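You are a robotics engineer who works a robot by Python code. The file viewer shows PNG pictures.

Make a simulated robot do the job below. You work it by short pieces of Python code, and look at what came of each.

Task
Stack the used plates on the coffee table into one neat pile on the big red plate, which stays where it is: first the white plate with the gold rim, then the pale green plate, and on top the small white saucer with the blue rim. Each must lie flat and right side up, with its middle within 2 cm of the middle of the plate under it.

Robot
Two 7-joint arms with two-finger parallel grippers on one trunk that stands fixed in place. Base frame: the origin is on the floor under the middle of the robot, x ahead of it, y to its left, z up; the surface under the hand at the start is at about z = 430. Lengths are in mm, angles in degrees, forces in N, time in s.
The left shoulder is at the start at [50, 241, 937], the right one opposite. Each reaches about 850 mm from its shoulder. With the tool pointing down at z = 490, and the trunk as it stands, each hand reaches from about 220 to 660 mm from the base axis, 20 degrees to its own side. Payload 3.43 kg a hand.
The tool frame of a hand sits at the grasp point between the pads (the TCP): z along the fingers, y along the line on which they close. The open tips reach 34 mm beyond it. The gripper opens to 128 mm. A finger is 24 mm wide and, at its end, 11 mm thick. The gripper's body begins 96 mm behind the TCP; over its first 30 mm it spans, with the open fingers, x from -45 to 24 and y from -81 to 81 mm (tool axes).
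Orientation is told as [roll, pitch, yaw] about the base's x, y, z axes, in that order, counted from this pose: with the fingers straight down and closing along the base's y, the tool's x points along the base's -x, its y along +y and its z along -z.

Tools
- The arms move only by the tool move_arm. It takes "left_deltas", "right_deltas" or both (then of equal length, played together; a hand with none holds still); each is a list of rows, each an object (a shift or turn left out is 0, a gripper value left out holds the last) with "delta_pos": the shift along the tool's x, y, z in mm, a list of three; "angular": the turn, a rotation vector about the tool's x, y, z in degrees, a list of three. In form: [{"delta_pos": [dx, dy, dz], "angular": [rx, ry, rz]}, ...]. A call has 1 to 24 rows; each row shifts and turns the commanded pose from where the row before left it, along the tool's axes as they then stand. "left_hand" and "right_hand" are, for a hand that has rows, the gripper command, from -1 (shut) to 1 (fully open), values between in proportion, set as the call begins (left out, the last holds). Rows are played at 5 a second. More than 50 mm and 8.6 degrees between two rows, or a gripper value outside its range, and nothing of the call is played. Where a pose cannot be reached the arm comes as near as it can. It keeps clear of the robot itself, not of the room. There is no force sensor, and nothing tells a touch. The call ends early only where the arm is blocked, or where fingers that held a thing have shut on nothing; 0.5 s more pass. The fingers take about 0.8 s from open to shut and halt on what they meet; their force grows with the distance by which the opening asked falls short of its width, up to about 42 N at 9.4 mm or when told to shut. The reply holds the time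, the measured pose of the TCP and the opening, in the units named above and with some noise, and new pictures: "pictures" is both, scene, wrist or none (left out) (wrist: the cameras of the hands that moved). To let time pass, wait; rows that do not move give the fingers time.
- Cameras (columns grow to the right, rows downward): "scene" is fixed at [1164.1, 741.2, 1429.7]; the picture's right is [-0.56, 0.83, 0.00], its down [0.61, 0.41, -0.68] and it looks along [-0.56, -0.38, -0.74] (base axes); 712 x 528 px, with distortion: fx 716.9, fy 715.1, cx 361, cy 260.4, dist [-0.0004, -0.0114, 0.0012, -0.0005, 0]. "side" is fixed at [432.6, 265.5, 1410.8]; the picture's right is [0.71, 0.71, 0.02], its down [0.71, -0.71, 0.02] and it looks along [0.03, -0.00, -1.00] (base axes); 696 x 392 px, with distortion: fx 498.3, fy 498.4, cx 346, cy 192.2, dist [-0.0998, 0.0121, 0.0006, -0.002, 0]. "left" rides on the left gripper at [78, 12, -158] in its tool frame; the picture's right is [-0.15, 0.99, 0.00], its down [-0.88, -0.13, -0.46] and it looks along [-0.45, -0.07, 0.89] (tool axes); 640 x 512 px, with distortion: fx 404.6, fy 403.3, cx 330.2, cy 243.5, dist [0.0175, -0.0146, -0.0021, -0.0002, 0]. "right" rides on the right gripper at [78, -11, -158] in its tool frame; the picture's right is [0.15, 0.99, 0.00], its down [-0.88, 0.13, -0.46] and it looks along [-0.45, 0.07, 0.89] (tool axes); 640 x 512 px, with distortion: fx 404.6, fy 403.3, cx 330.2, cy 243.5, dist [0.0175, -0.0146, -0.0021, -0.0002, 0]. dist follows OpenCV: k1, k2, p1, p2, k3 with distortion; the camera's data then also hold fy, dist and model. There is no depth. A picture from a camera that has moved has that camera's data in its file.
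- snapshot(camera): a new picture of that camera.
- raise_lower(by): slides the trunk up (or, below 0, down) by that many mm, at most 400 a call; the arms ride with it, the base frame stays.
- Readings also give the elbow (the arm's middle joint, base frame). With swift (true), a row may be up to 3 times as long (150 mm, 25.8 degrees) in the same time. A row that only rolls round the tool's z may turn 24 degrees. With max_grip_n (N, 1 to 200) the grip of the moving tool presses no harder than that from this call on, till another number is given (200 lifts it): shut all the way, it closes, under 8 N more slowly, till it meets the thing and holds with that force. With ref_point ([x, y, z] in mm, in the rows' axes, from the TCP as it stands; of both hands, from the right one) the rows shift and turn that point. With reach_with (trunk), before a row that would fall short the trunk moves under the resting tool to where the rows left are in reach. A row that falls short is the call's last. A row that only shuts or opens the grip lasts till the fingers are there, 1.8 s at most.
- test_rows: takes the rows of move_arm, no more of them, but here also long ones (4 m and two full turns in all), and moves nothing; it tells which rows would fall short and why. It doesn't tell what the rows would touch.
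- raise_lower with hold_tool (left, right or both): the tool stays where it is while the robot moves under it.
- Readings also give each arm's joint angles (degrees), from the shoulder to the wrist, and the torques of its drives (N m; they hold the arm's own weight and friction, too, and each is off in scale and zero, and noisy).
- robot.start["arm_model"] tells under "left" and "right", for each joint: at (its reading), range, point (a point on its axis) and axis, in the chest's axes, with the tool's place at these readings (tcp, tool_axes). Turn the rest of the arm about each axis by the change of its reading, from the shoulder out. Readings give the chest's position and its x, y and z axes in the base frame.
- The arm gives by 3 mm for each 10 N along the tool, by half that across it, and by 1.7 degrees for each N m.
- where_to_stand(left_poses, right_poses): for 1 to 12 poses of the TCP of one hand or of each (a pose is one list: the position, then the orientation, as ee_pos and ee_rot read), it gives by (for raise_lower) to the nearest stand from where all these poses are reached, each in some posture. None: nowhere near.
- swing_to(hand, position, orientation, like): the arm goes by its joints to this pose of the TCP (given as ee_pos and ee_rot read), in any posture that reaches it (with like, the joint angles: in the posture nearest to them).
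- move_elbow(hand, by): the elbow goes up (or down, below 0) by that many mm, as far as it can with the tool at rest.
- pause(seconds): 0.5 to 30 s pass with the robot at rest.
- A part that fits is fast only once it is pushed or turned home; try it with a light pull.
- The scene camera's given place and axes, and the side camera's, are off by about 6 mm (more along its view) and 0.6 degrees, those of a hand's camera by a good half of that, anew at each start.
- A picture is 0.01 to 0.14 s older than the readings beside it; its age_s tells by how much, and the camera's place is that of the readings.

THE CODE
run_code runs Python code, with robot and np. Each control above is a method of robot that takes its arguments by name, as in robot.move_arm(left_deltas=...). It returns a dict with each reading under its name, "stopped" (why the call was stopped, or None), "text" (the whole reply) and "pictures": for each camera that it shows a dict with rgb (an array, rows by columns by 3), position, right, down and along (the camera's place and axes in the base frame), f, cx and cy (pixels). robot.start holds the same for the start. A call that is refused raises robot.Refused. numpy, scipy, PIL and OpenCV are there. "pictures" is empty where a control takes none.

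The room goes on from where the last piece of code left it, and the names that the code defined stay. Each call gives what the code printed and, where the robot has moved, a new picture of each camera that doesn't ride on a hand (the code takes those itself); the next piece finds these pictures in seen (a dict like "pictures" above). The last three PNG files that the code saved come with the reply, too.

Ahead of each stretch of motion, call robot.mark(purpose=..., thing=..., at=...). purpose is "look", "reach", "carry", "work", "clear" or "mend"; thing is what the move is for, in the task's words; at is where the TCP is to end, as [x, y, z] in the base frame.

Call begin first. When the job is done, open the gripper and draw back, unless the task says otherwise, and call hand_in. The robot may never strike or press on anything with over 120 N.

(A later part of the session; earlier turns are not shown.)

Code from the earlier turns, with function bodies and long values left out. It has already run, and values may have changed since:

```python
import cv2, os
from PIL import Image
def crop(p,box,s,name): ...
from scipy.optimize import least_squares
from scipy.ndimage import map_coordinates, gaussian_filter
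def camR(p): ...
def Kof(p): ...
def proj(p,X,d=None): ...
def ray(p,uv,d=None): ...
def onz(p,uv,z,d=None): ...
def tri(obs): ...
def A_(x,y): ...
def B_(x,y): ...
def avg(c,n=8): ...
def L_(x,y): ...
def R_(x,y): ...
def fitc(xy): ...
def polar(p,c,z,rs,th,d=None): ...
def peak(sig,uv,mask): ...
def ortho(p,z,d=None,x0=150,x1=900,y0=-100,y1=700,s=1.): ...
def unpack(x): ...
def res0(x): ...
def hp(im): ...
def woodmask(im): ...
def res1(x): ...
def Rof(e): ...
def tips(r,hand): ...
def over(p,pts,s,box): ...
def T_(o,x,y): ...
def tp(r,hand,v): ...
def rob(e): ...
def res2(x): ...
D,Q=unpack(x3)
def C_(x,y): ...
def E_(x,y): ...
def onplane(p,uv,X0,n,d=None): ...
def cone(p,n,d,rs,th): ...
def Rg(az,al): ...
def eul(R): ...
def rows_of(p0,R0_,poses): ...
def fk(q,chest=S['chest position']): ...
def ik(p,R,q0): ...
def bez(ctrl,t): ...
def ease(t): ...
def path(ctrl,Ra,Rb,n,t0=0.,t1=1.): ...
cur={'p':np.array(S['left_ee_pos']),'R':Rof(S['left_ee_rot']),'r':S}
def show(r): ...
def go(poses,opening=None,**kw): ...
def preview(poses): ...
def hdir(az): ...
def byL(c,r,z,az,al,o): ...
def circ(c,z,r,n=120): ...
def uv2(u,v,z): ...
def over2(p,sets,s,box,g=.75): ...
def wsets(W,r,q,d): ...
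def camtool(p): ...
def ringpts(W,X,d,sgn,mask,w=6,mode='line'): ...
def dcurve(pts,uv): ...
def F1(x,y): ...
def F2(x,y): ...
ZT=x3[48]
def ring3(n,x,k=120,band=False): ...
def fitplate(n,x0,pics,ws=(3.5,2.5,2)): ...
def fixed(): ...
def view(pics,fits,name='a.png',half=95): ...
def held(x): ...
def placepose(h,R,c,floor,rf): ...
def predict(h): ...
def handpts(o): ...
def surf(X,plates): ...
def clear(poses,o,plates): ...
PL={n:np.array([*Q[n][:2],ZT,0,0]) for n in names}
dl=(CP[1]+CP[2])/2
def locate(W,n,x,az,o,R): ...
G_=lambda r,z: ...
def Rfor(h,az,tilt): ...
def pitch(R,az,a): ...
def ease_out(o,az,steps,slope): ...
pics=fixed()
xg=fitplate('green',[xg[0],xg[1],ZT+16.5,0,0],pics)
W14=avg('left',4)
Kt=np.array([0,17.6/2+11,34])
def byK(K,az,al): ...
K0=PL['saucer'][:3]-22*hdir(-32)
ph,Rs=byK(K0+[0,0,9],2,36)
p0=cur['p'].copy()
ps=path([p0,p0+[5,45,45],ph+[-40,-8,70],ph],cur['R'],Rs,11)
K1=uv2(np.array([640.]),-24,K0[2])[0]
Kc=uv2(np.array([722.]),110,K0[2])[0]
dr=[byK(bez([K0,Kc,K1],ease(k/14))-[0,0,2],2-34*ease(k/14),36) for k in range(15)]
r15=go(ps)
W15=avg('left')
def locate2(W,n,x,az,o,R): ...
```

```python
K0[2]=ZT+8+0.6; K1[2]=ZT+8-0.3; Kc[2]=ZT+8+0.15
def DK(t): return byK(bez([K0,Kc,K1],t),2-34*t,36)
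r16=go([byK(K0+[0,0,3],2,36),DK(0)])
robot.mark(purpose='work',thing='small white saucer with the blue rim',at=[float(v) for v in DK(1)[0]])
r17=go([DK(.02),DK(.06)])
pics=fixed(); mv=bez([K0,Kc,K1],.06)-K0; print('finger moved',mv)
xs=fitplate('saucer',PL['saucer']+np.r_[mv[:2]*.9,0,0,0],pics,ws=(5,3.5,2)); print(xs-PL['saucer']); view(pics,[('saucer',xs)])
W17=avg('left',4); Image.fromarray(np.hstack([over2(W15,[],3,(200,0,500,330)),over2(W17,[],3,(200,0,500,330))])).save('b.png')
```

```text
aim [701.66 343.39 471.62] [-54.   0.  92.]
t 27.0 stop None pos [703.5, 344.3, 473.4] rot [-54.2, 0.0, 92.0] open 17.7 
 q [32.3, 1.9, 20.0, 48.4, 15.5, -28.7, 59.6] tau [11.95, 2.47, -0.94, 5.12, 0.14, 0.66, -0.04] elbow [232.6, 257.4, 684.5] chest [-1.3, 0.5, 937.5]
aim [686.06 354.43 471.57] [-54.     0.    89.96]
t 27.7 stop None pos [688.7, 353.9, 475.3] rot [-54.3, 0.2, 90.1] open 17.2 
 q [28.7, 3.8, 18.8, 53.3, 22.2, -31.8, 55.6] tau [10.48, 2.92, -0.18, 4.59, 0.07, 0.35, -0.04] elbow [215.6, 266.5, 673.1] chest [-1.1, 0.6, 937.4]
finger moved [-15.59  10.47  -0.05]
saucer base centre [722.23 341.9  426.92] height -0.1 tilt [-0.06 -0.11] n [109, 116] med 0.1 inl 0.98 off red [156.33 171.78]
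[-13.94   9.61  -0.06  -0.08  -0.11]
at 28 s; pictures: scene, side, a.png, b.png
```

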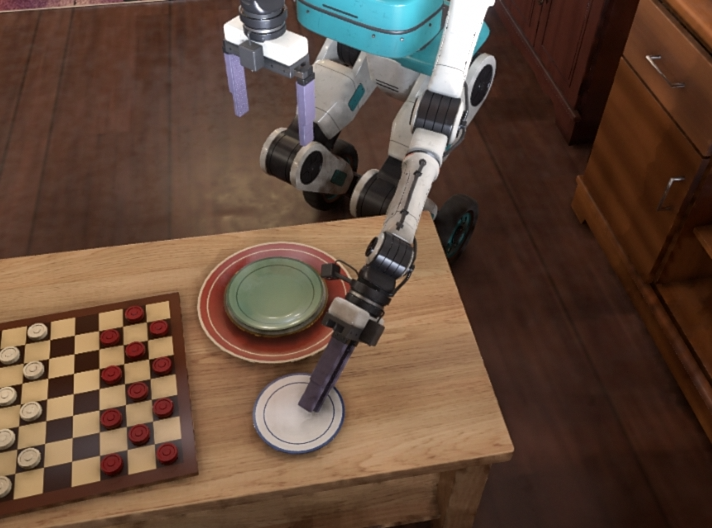

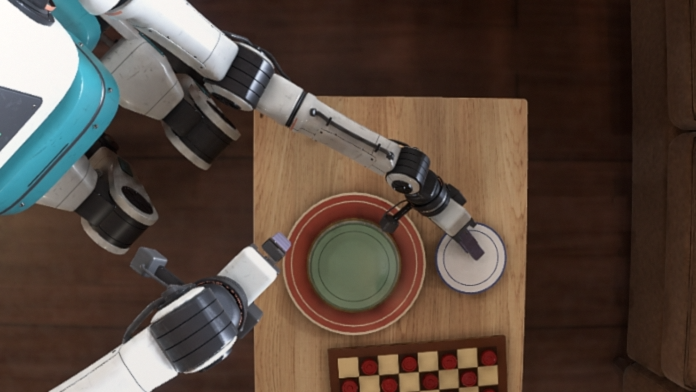

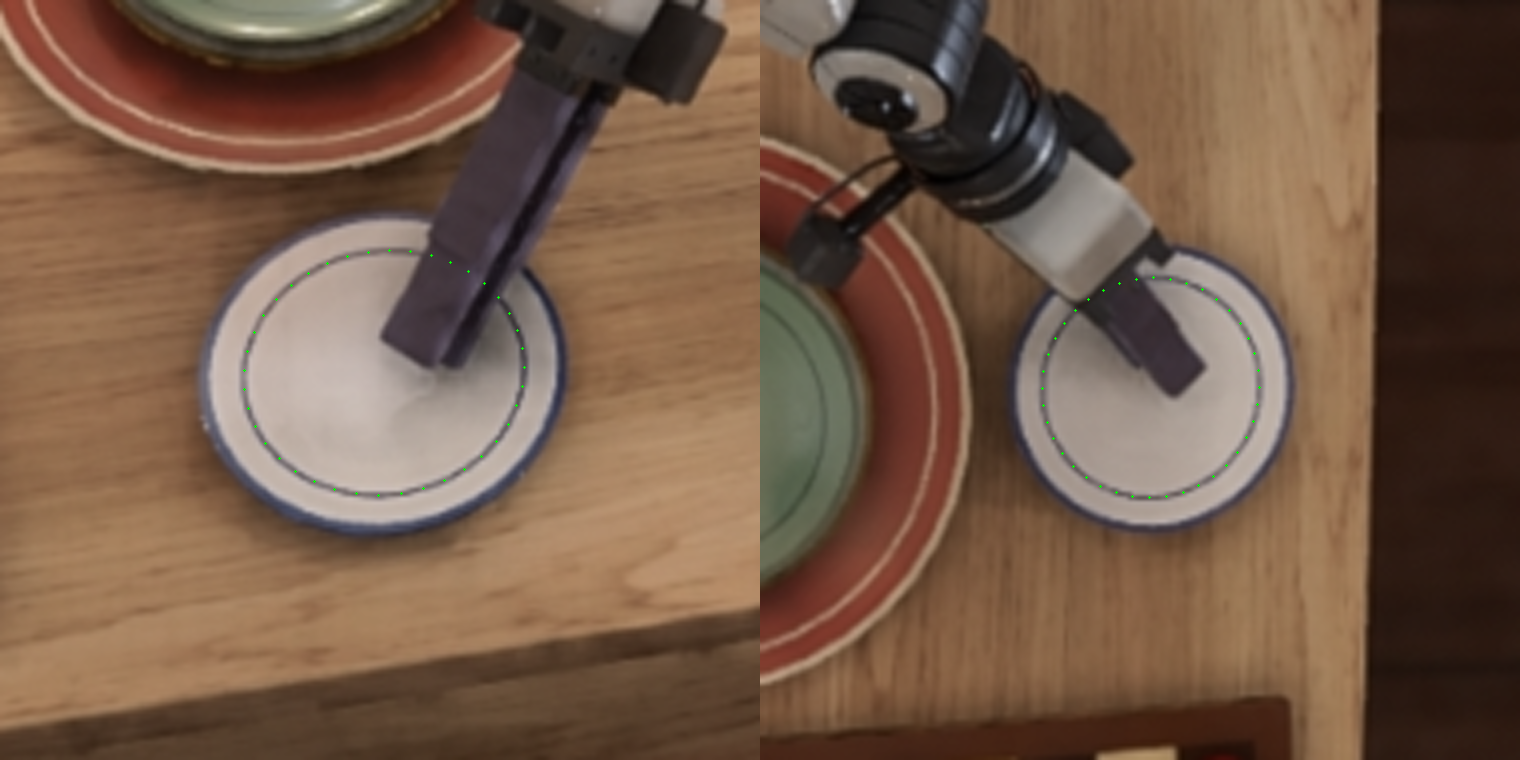

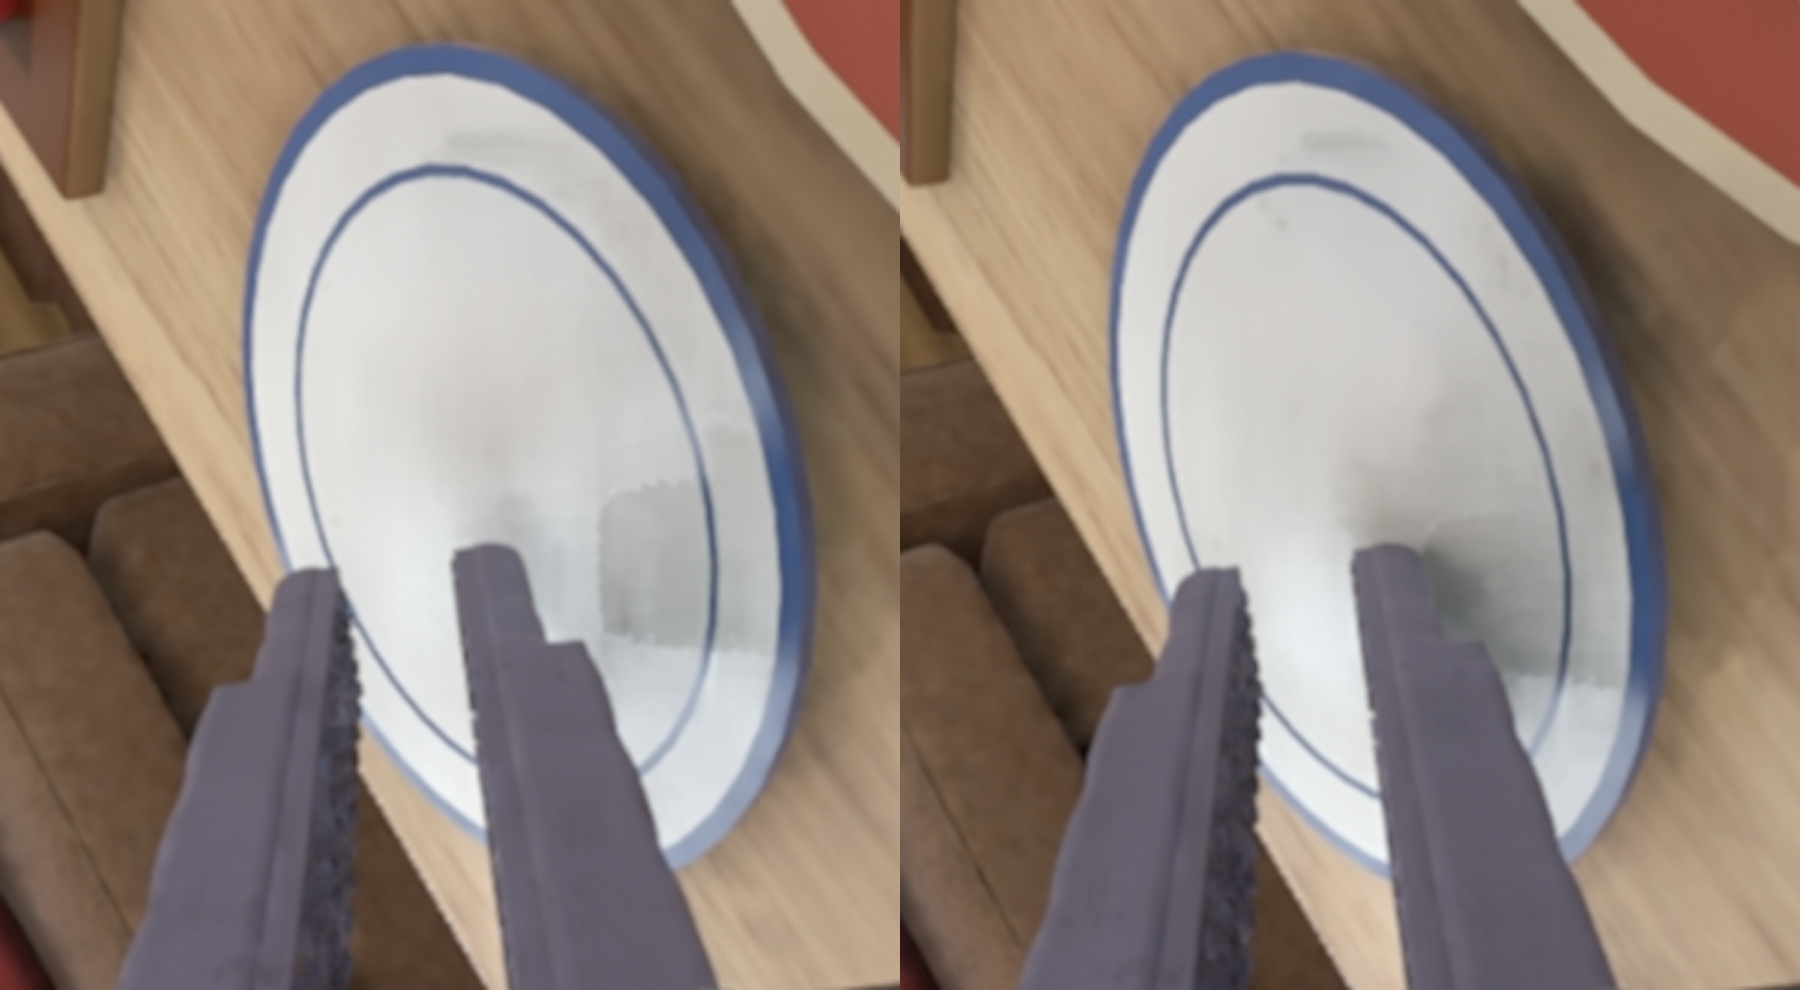

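```python
r18=go([DK(.06+.94*ease(k/14)) for k in range(1,15)])
pics=fixed()
def seed(n,pics,c,z,span=30):
    p,d=pics[1]; g=p['img'].mean(-1); g=gaussian_filter(g,2)-g; best=(-1e9,None)
    for dx in np.arange(-span,span+1,1.5):
        for dy in np.arange(-span,span+1,1.5):
            x=np.array([c[0]+dx,c[1]+dy,z,0,0]); uv=proj(p,ring3(n,x,60),d); s=np.median(map_coordinates(g,[uv[:,1],uv[:,0]],order=1))
            if s>best[0]: best=(s,x)
    return best[1]
xs=fitplate('saucer',seed('saucer',pics,K1+22*hdir(-50),ZT),pics); view(pics,[('saucer',xs)])
print('u,v',(xs[0]+xs[1])/2**.5,(xs[0]-xs[1])/2**.5); xr=fitplate('red',PL['red'],pics)
```

```text
aim [422.12 477.93 470.72] [-54.   0.  58.]
t 30.8 stop None pos [424.1, 475.5, 473.1] rot [-54.7, 0.1, 58.3] open 17.0 
 q [-7.9, 27.5, 32.8, 72.9, 82.5, -68.2, 6.3] tau [1.61, 7.75, 2.02, 3.26, -0.23, -0.1, -0.03] elbow [27.9, 391.6, 662.6] chest [-1.2, 0.5, 937.4]
saucer base centre [455.72 449.67 427.31] height 0.3 tilt [-0.27 -0.13] n [106, 109] med 0.1 inl 1.0 off red [-110.18  279.55]
u,v 640.2071454427326 4.280406310174658
red base centre [565.91 170.14 426.99] height -0.0 tilt [-0.02  0.  ] n [120, 120] med 0.1 inl 1.0 off red [0.   0.02]
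at 31 s; pictures: scene, side, a.png
```

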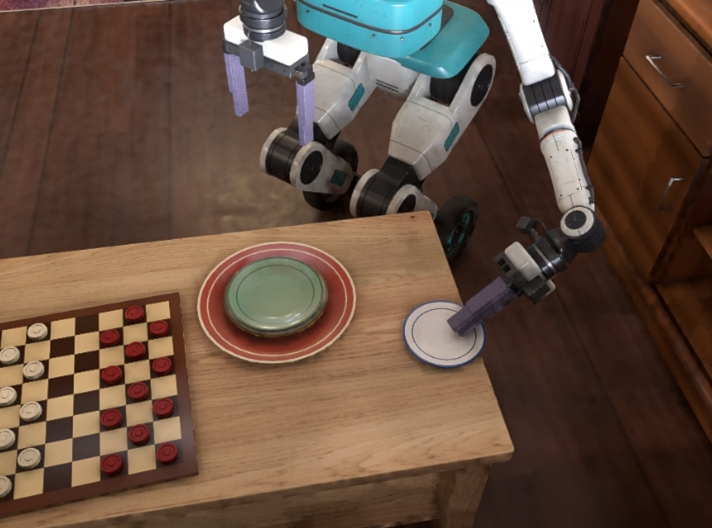

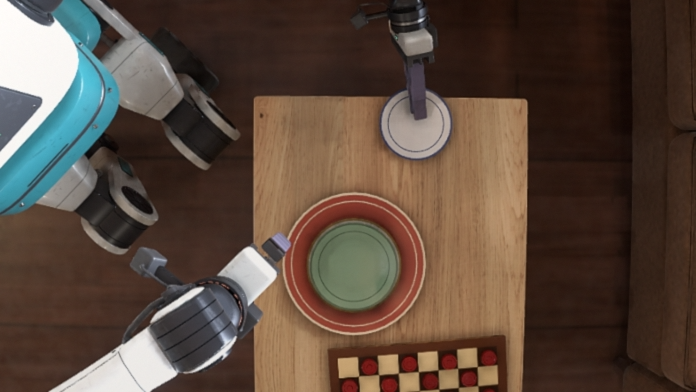

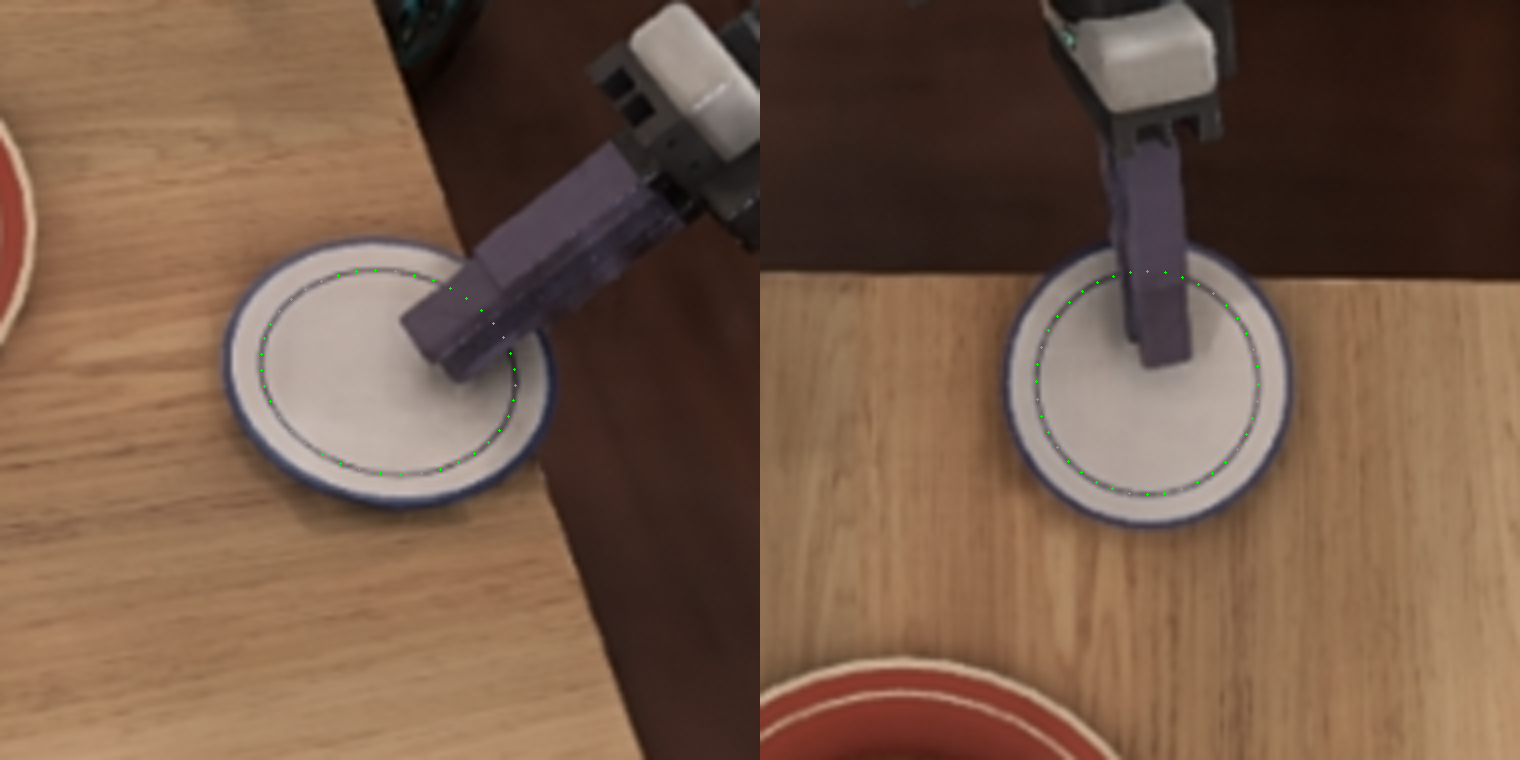

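```python
AZ=-36; Lt=np.array([0,8.8,34])
K2=K1-5*hdir(-45)
first=[byK(K2,-32,36),byK(K2+[0,0,7],-32,36)]
cs=xs[:3]-6.5*hdir(-45)
La=first[-1][0]+first[-1][1]@Lt
def Ls(r,z): return np.array([cs[0],cs[1],ZT+1.55+z])-r*hdir(AZ)
Rsa=Rg(AZ,12.5)
ps=[(L-R@Lt,R) for L,R in path([La,Ls(35,42),Ls(105,48),Ls(85,7)],first[-1][1],Rsa,7)]
clear(ps,17.6,[('saucer',np.r_[cs,0,0])])
print([(round(-(p+R@Lt-cs)@hdir(AZ)),round((p+R@Lt)[2]-ZT-1.55)) for p,R in ps])
gs=byL(cs,55.5,ZT+1.55+4.4,AZ,12.5,17.6)
t=robot.test_rows(left_deltas=rows_of(cur['p'],cur['R'],first+ps+[gs]))['text']; print(t); assert 'every row' in t
robot.mark(purpose='reach',thing='small white saucer with the blue rim',at=[float(v) for v in gs[0]])
r19=go(first+ps)
pics=fixed(); xs=fitplate('saucer',seed('saucer',pics,cs,ZT,9),pics); view(pics,[('saucer',xs)])
print('u,v',(xs[0]+xs[1])/2**.5,(xs[0]-xs[1])/2**.5)
W19=avg('left'); qq=Q['saucer'].copy(); qq[:2]=xs[:2]
Image.fromarray(over2(W19,wsets(W19,r19,qq,dl),4,(180,0,480,330))).save('b.png')
locate(W19,'saucer',xs,AZ,17.6,cur['R'])
```

```text
clearance [ 10.1  14.   14.5  49.8 440.3 418.8 406.3]
[(26, 28), (38, 33), (55, 37), (72, 36), (86, 28), (88, 15), (85, 7)]
every row is in reach
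aim [357.05 522.62 451.52] [-77.5   0.   54. ]
t 33.5 stop None pos [357.1, 519.4, 452.9] rot [-77.5, 0.0, 54.4] open 17.3 
 q [8.8, 37.6, 45.8, 14.4, 94.2, -93.8, -41.0] tau [3.45, 10.97, 1.19, 3.79, 0.75, -0.57, 0.07] elbow [101.1, 441.6, 707.0] chest [-1.0, 0.7, 938.2]
saucer base centre [451.36 453.26 427.06] height 0.0 tilt [-0.16  0.08] n [120, 120] med 0.1 inl 1.0 off red [-114.54  283.14]
u,v 639.6664465491564 -1.3439929017124879
d [ 0.61  0.63 -0.54 -0.02 -0.3   0.19] 60 L r 85.06152377833189 z 434.6463177814678 lat 12.338610956991731
aimed r 85.7802367472705 z 435.566177727699
at 34 s; pictures: scene, side, a.png, b.png
```

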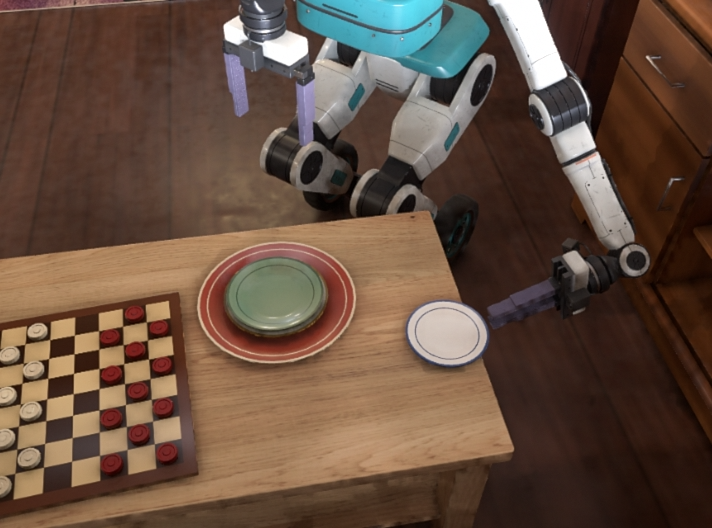

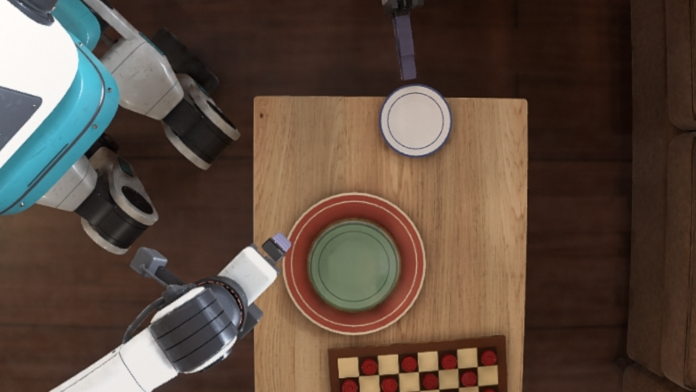

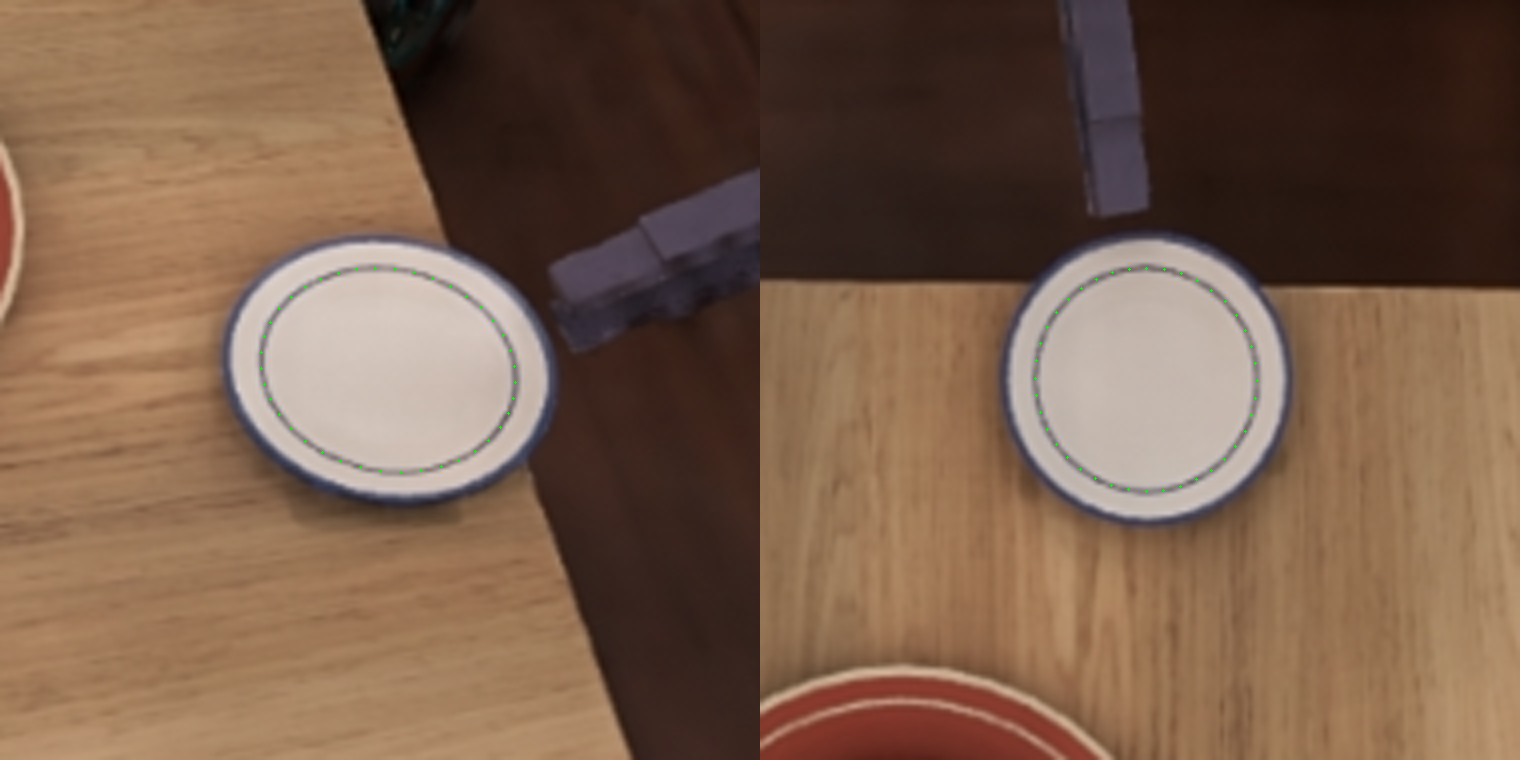

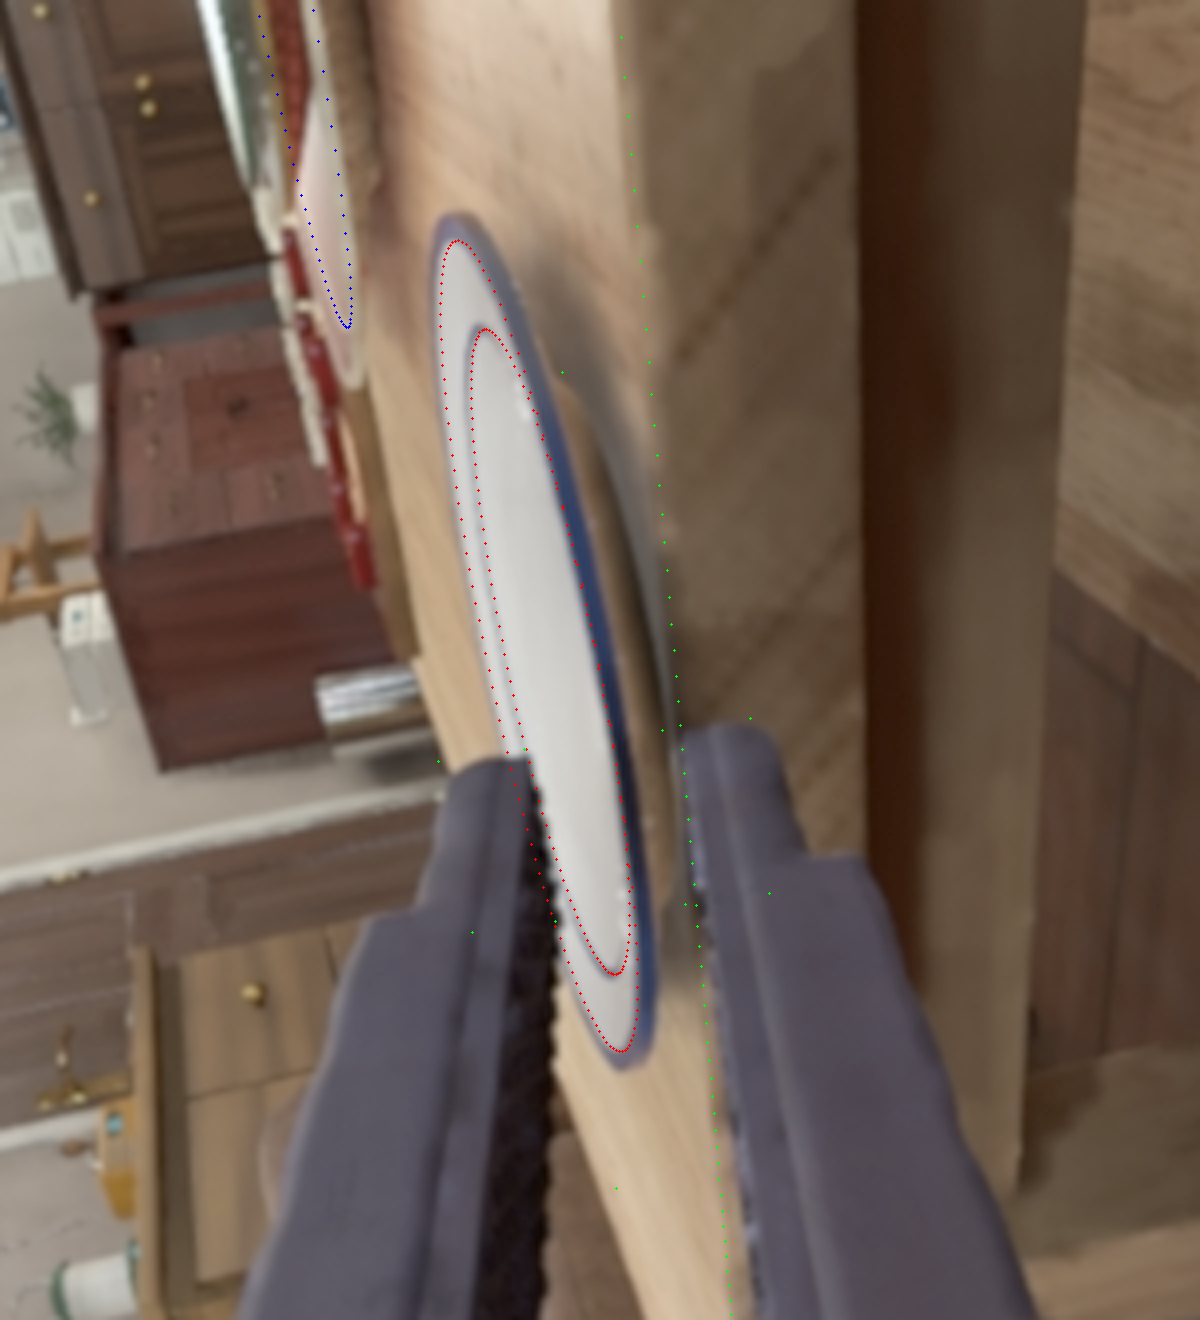

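```python
S_=lambda r,z: byL(xs,r,ZT+1.5+z,AZ,12.5,17.6)
r20=go([S_(77,6),S_(63,4.9),S_(55.5,4.4)])
r21=go([(cur['p'],cur['R'])],opening=0)
W21=avg('left',4)
if 0.3<r21['left_opening']<9:
    robot.mark(purpose='carry',thing='small white saucer with the blue rim',at=[497.,218.,488.])
    p0=cur['p'].copy()
    r22=go([(p0+[0,0,5],Rsa),(p0+[0,-1,20],Rsa),(p0+[2,-5,40],Rsa),(p0+[5,-12,58],Rsa)])
W22=avg('left',4)
Image.fromarray(np.hstack([over2(W21,[],3,(180,0,460,330)),over2(W22,[],3,(180,0,460,330))])).save('b.png')
pics=fixed(); xs2=fitplate('saucer',seed('saucer',pics,xs[:2]+[5,-12],ZT+59.5,9),pics); view(pics,[('saucer',xs2)])
```

```text
aim [381.15 504.28 448.87] [-77.5   0.   54. ]
t 34.4 stop None pos [383.3, 503.9, 449.7] rot [-77.3, 0.0, 53.8] open 17.3 
 q [10.1, 35.0, 44.2, 18.3, 93.9, -91.2, -38.5] tau [3.97, 10.61, 1.34, 3.51, 0.89, -0.59, 0.02] elbow [110.9, 431.4, 697.4] chest [-1.0, 0.7, 937.4]
aim [381.15 504.28 448.87] [-77.5   0.   54. ]
t 35.2 stop None pos [382.0, 504.4, 448.8] rot [-77.2, 0.0, 53.8] open 1.8 
 q [10.0, 34.9, 44.2, 18.4, 93.8, -91.0, -38.4] tau [5.18, 10.28, 1.3, 4.44, 1.14, -0.77, 0.07] elbow [110.9, 431.4, 697.4] chest [-1.0, 0.7, 937.5]
aim [386.15 492.28 506.87] [-77.5   0.   54. ]
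t 36.5 stop None pos [386.9, 490.5, 507.2] rot [-77.0, 0.1, 53.9] open 1.8 
 q [-2.4, 25.5, 48.6, 54.4, 96.1, -89.0, -16.7] tau [4.46, 10.54, 2.46, 5.09, 1.62, -0.51, -0.03] elbow [51.5, 388.0, 660.9] chest [-0.9, 0.8, 937.5]
saucer base centre [456.36 441.2  486.5 ] height 59.5 tilt [-0.64  1.59] n [120, 120] med 0.1 inl 0.98 off red [-109.54  271.09]
at 36 s; pictures: scene, side, b.png, a.png
```

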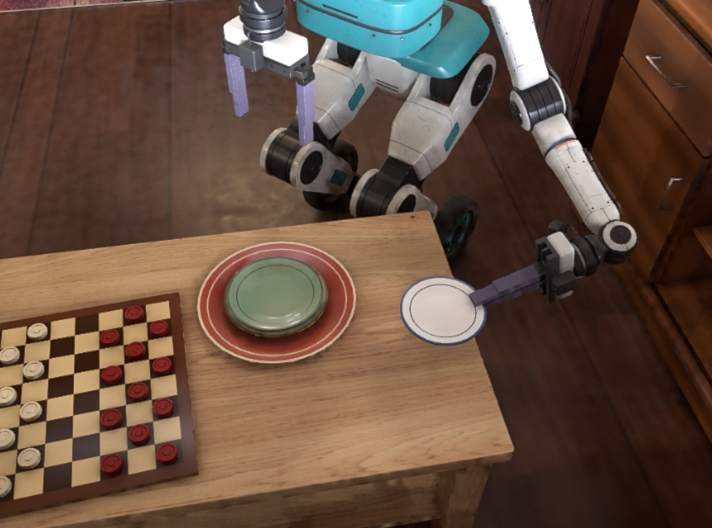

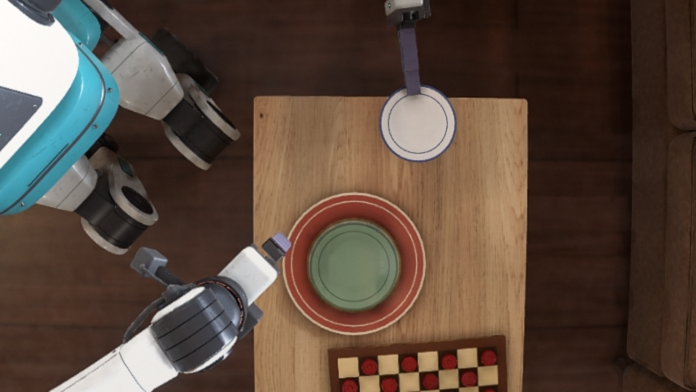

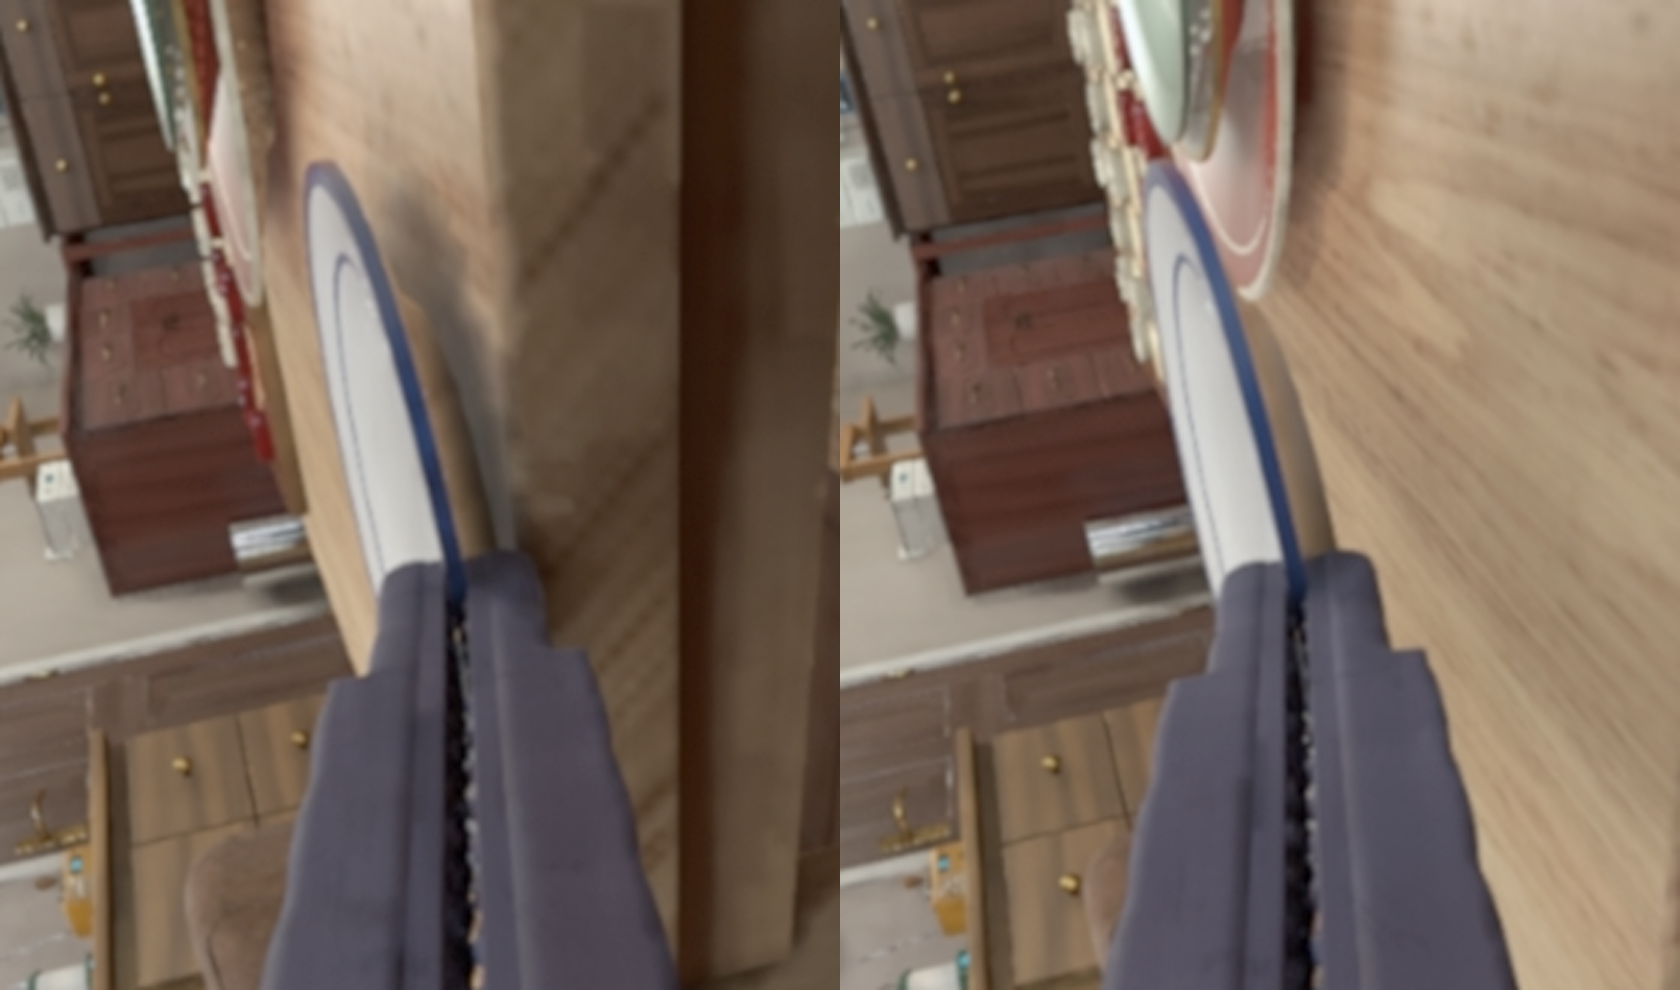

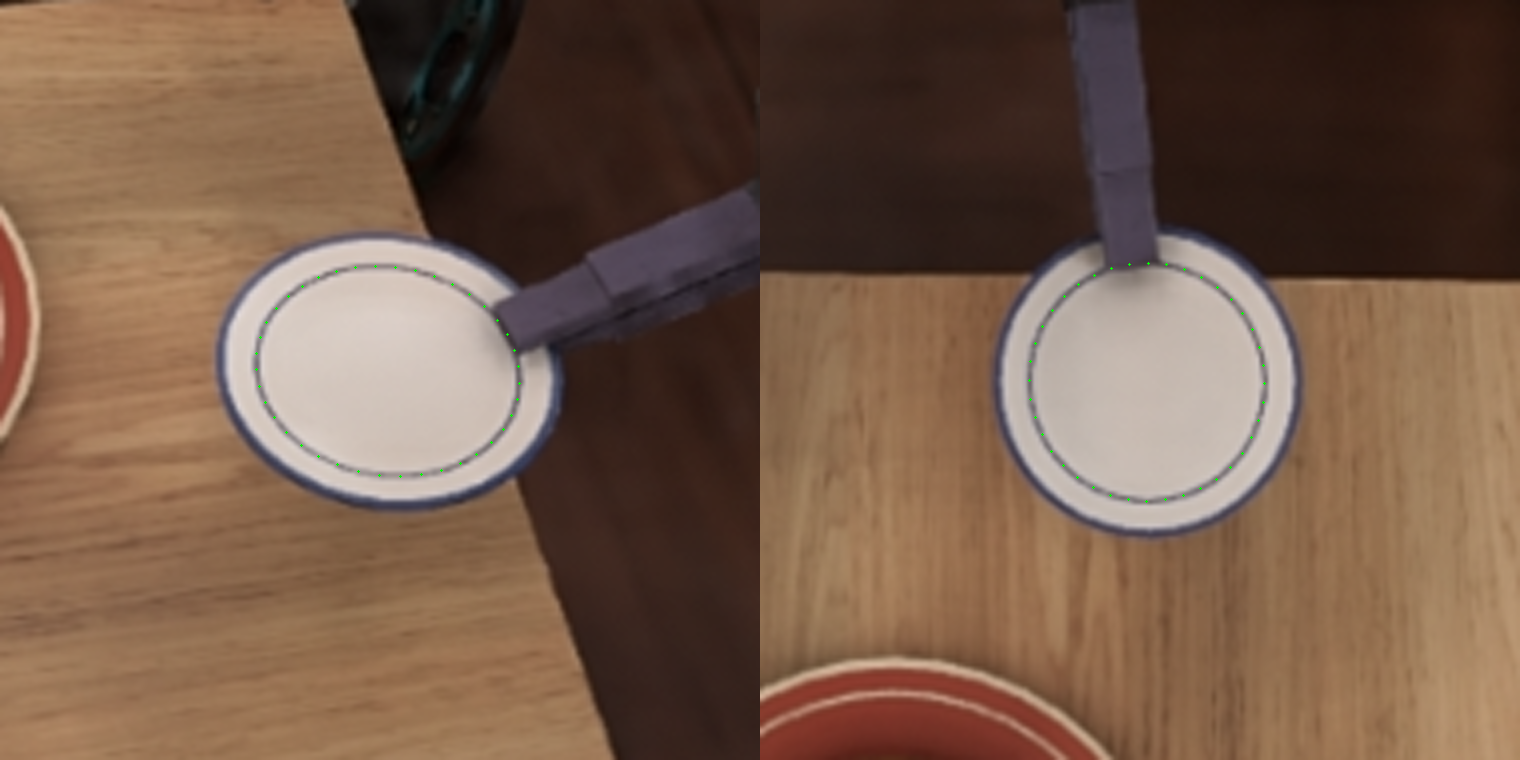

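```python
hs=held(xs2); Rp=Rfor(hs,AZ,7.0)
pp=placepose(hs,Rp,PL['green'][:2]+0.5*hdir(AZ)[:2],26.8,42); print(pp,eul(Rp))
p0=cur['p'].copy()
ps=path([p0,p0+[28,-75,22],pp+[-8,20,55],pp],cur['R'],Rp,12)
clear(ps,3,[(n,PL[n]) for n in ('red','white','green')]); print([round((p+R@hs[0])[2]-ZT) for p,R in ps])
t=robot.test_rows(left_deltas=rows_of(cur['p'],cur['R'],ps))['text']; print(t); assert 'every row' in t
robot.mark(purpose='carry',thing='small white saucer with the blue rim',at=[float(v) for v in pp])
r23=go(ps)
pics=fixed(); print(predict(hs)); xs3=fitplate('saucer',predict(hs),pics); view(pics,[('saucer',xs3)])
W23=avg('left',4); Image.fromarray(np.hstack([over2(W22,[],3,(180,0,460,330)),over2(W23,[],3,(180,0,460,330))])).save('b.png')
locate(W23,'saucer',xs3,AZ,1.8,cur['R'])
```

```text
tilt at placing 6.99999999999992 [ 0.1  -0.07  0.99]
[498.78 216.45 488.39] [-71.41  -1.44  53.87]
clearance [61.7 65.6 69.5 72.9 75.4 59.6 60.6 55.1 55.2 24.3 18.1  9.2]
[62, 66, 69, 72, 74, 74, 73, 70, 64, 55, 43, 32]
every row is in reach
aim [498.78 216.45 488.39] [-71.41  -1.44  53.87]
t 39.4 stop None pos [499.6, 215.7, 489.1] rot [-71.6, -1.4, 54.0] open 1.8 
 q [-4.1, -3.0, 22.7, 86.7, 72.3, -57.4, 0.4] tau [5.89, 0.85, -0.13, 6.5, 1.23, -0.05, 0.06] elbow [47.6, 231.2, 626.4] chest [-0.9, 0.7, 937.5]
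[567.17 167.38 458.93   4.1    5.65]
saucer base centre [568.51 165.94 460.59] height 33.6 tilt [3.57 4.9 ] n [120, 115] med 0.1 inl 0.99 off red [ 2.61 -4.18]
d [-2.36  3.15 -2.43 -0.1  -0.88 -0.21] 64 L r 56.260491722643394 z 477.1098234487119 lat 10.315468314167392
aimed r 54.16956714568225 z 476.70475793866734
at 39 s; pictures: scene, side, a.png, b.png
```

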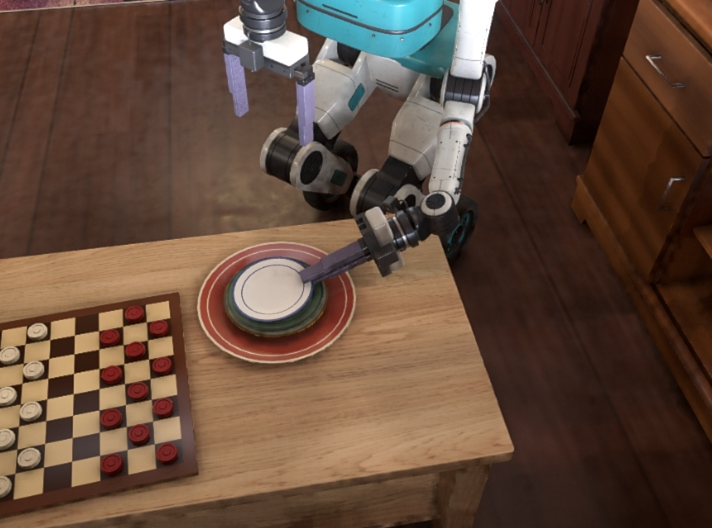

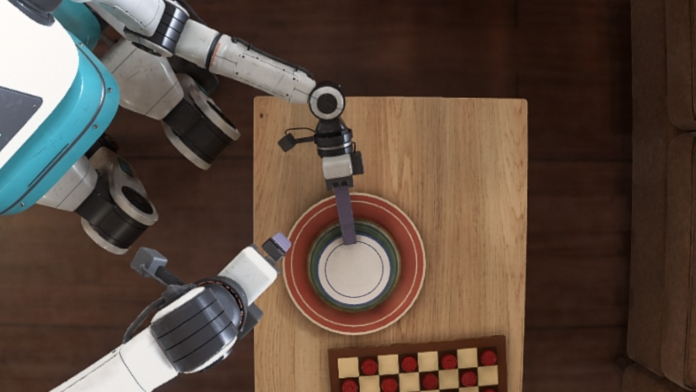

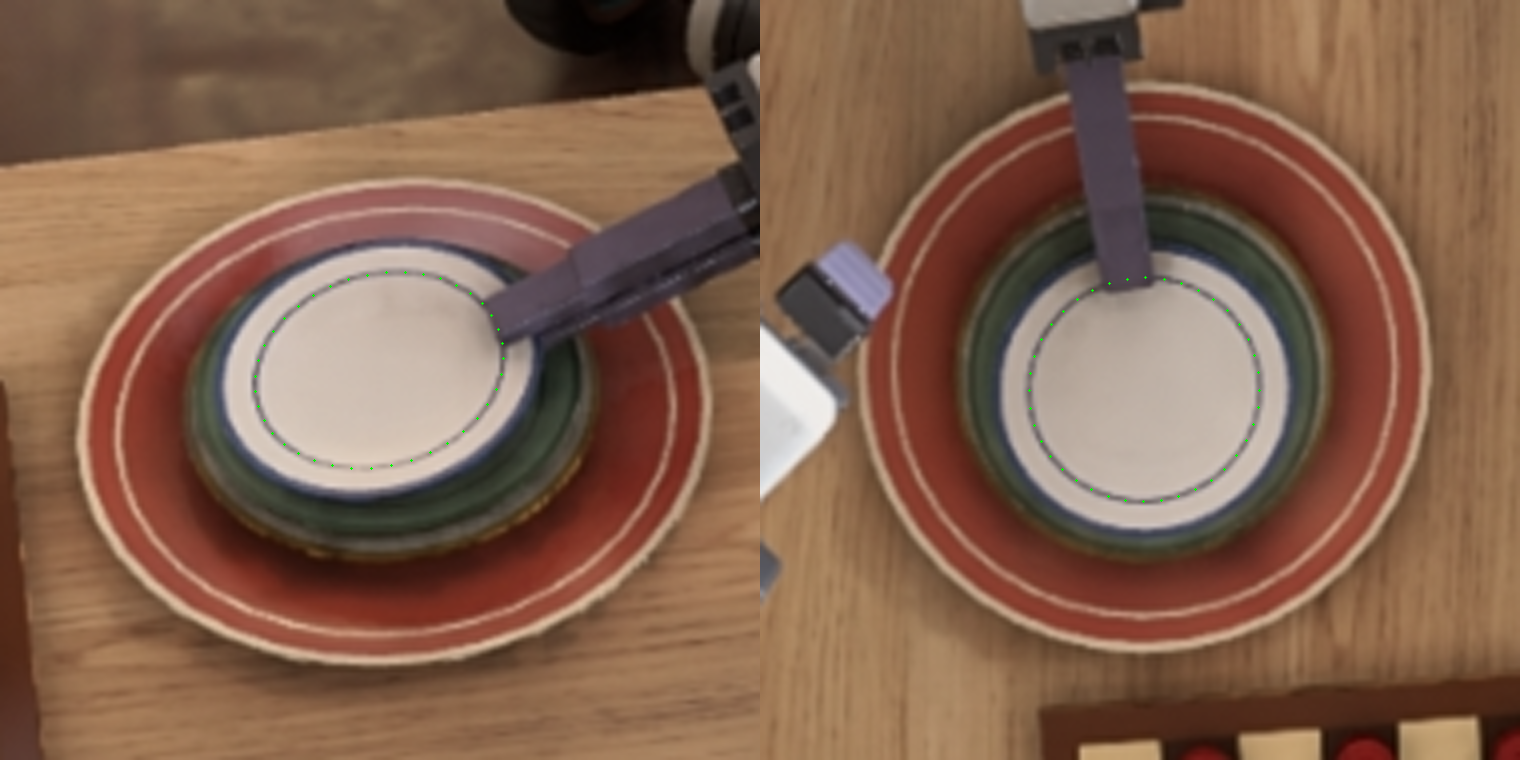

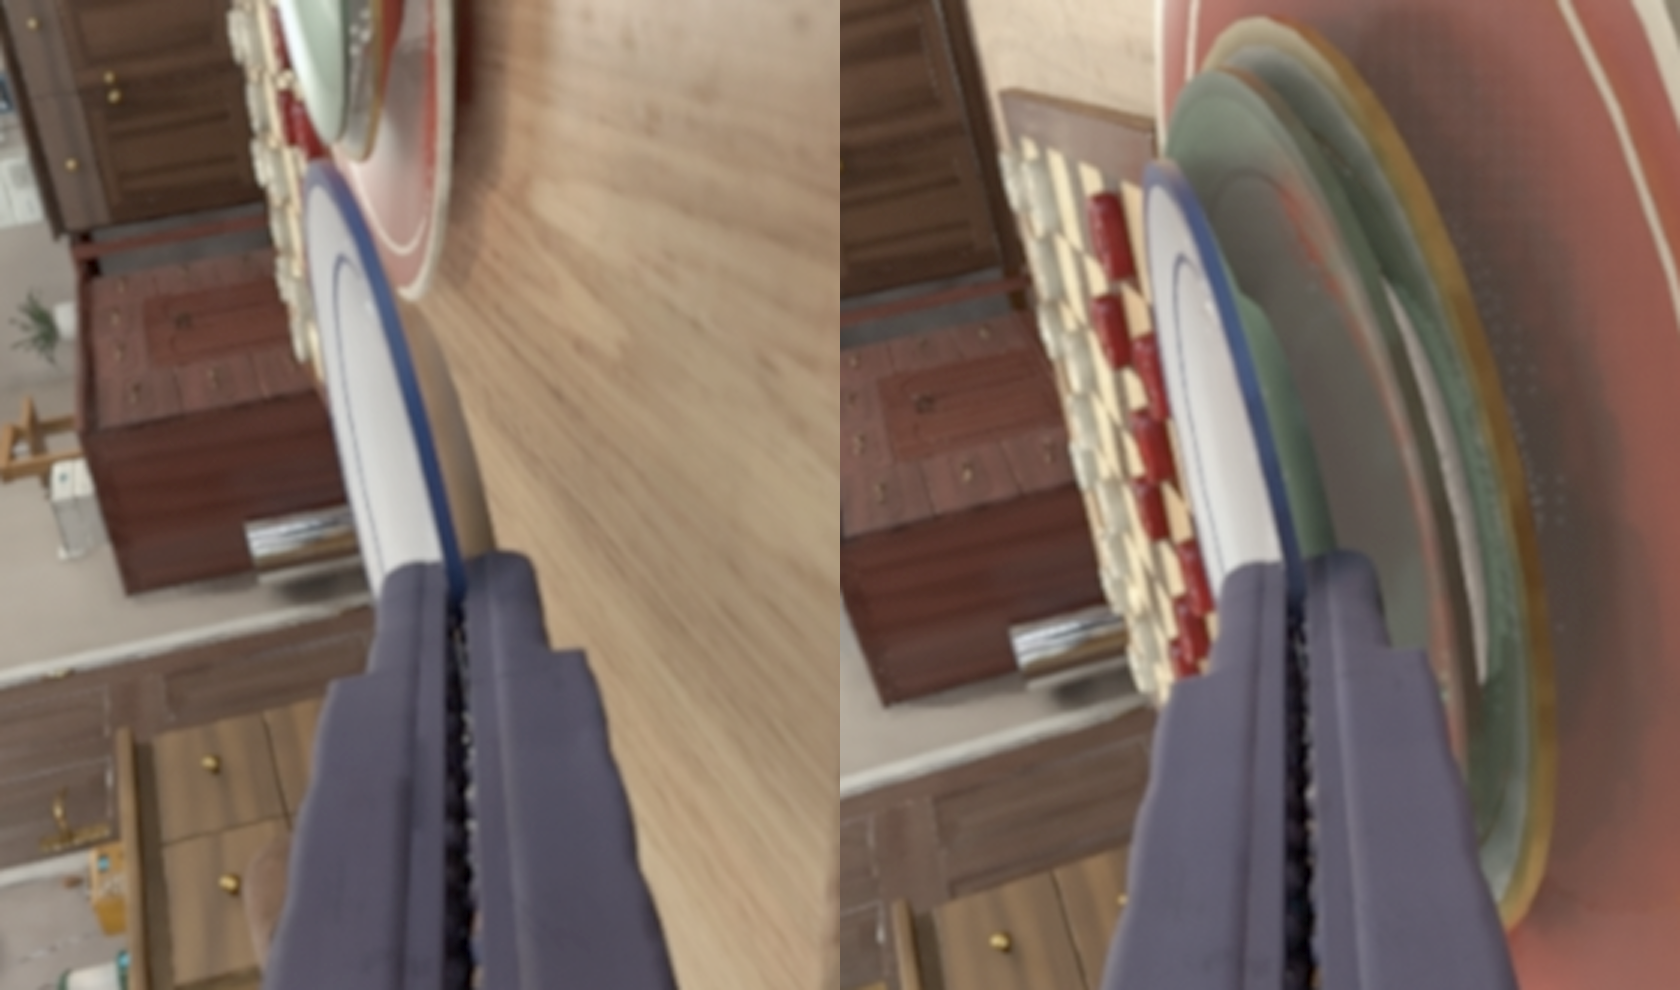

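```python
ps=ease_out(17,AZ,[(2,5),(6,10),(12,13.5),(20,15),(33,15)],.34)
robot.mark(purpose='clear',thing='small white saucer with the blue rim',at=[float(v) for v in ps[-1][0]])
r24=go([(cur['p'],cur['R'])],opening=17)
r25=go(ps)
pics=fixed(); xs4=fitplate('saucer',seed('saucer',pics,xs3,ZT+24.4,15),pics); xr=fitplate('red',PL['red'],pics); view(pics,[('saucer',xs4),('red',xr)])
print('saucer - green',xs4[:2]-PL['green'][:2])
W25=avg('left',4); Image.fromarray(over2(W25,[],3,(180,0,460,330))).save('b.png')
```

```text
aim [498.78 216.45 488.39] [-71.41  -1.44  53.87]
t 39.9 stop None pos [499.8, 215.5, 489.6] rot [-71.1, -1.6, 53.9] open 17.0 
 q [-4.2, -2.9, 22.4, 87.2, 71.4, -57.2, 1.3] tau [5.75, 0.75, 0.15, 5.7, 1.08, 0.0, -0.03] elbow [47.6, 231.2, 626.4] chest [-1.0, 0.7, 937.5]
aim [476.85 232.39 506.61] [-56.41  -1.36  53.5 ]
t 41.3 stop None pos [477.0, 232.1, 509.1] rot [-56.4, -1.4, 53.7] open 17.0 
 q [-6.7, 0.3, 19.0, 102.4, 50.7, -64.5, 25.4] tau [5.5, 1.81, 0.52, 5.51, 0.86, 0.46, -0.02] elbow [34.3, 247.9, 629.5] chest [-1.0, 0.7, 937.5]
saucer base centre [566.32 167.53 451.04] height 24.0 tilt [-0.08  0.02] n [120, 120] med 0.1 inl 0.99 off red [ 0.41 -2.59]
red base centre [565.92 170.13 426.98] height -0.0 tilt [-0.03 -0.02] n [112, 116] med 0.1 inl 1.0 off red [0.02 0.01]
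saucer - green [-0.45 -0.15]
at 41 s; pictures: scene, side, a.png, b.png
```

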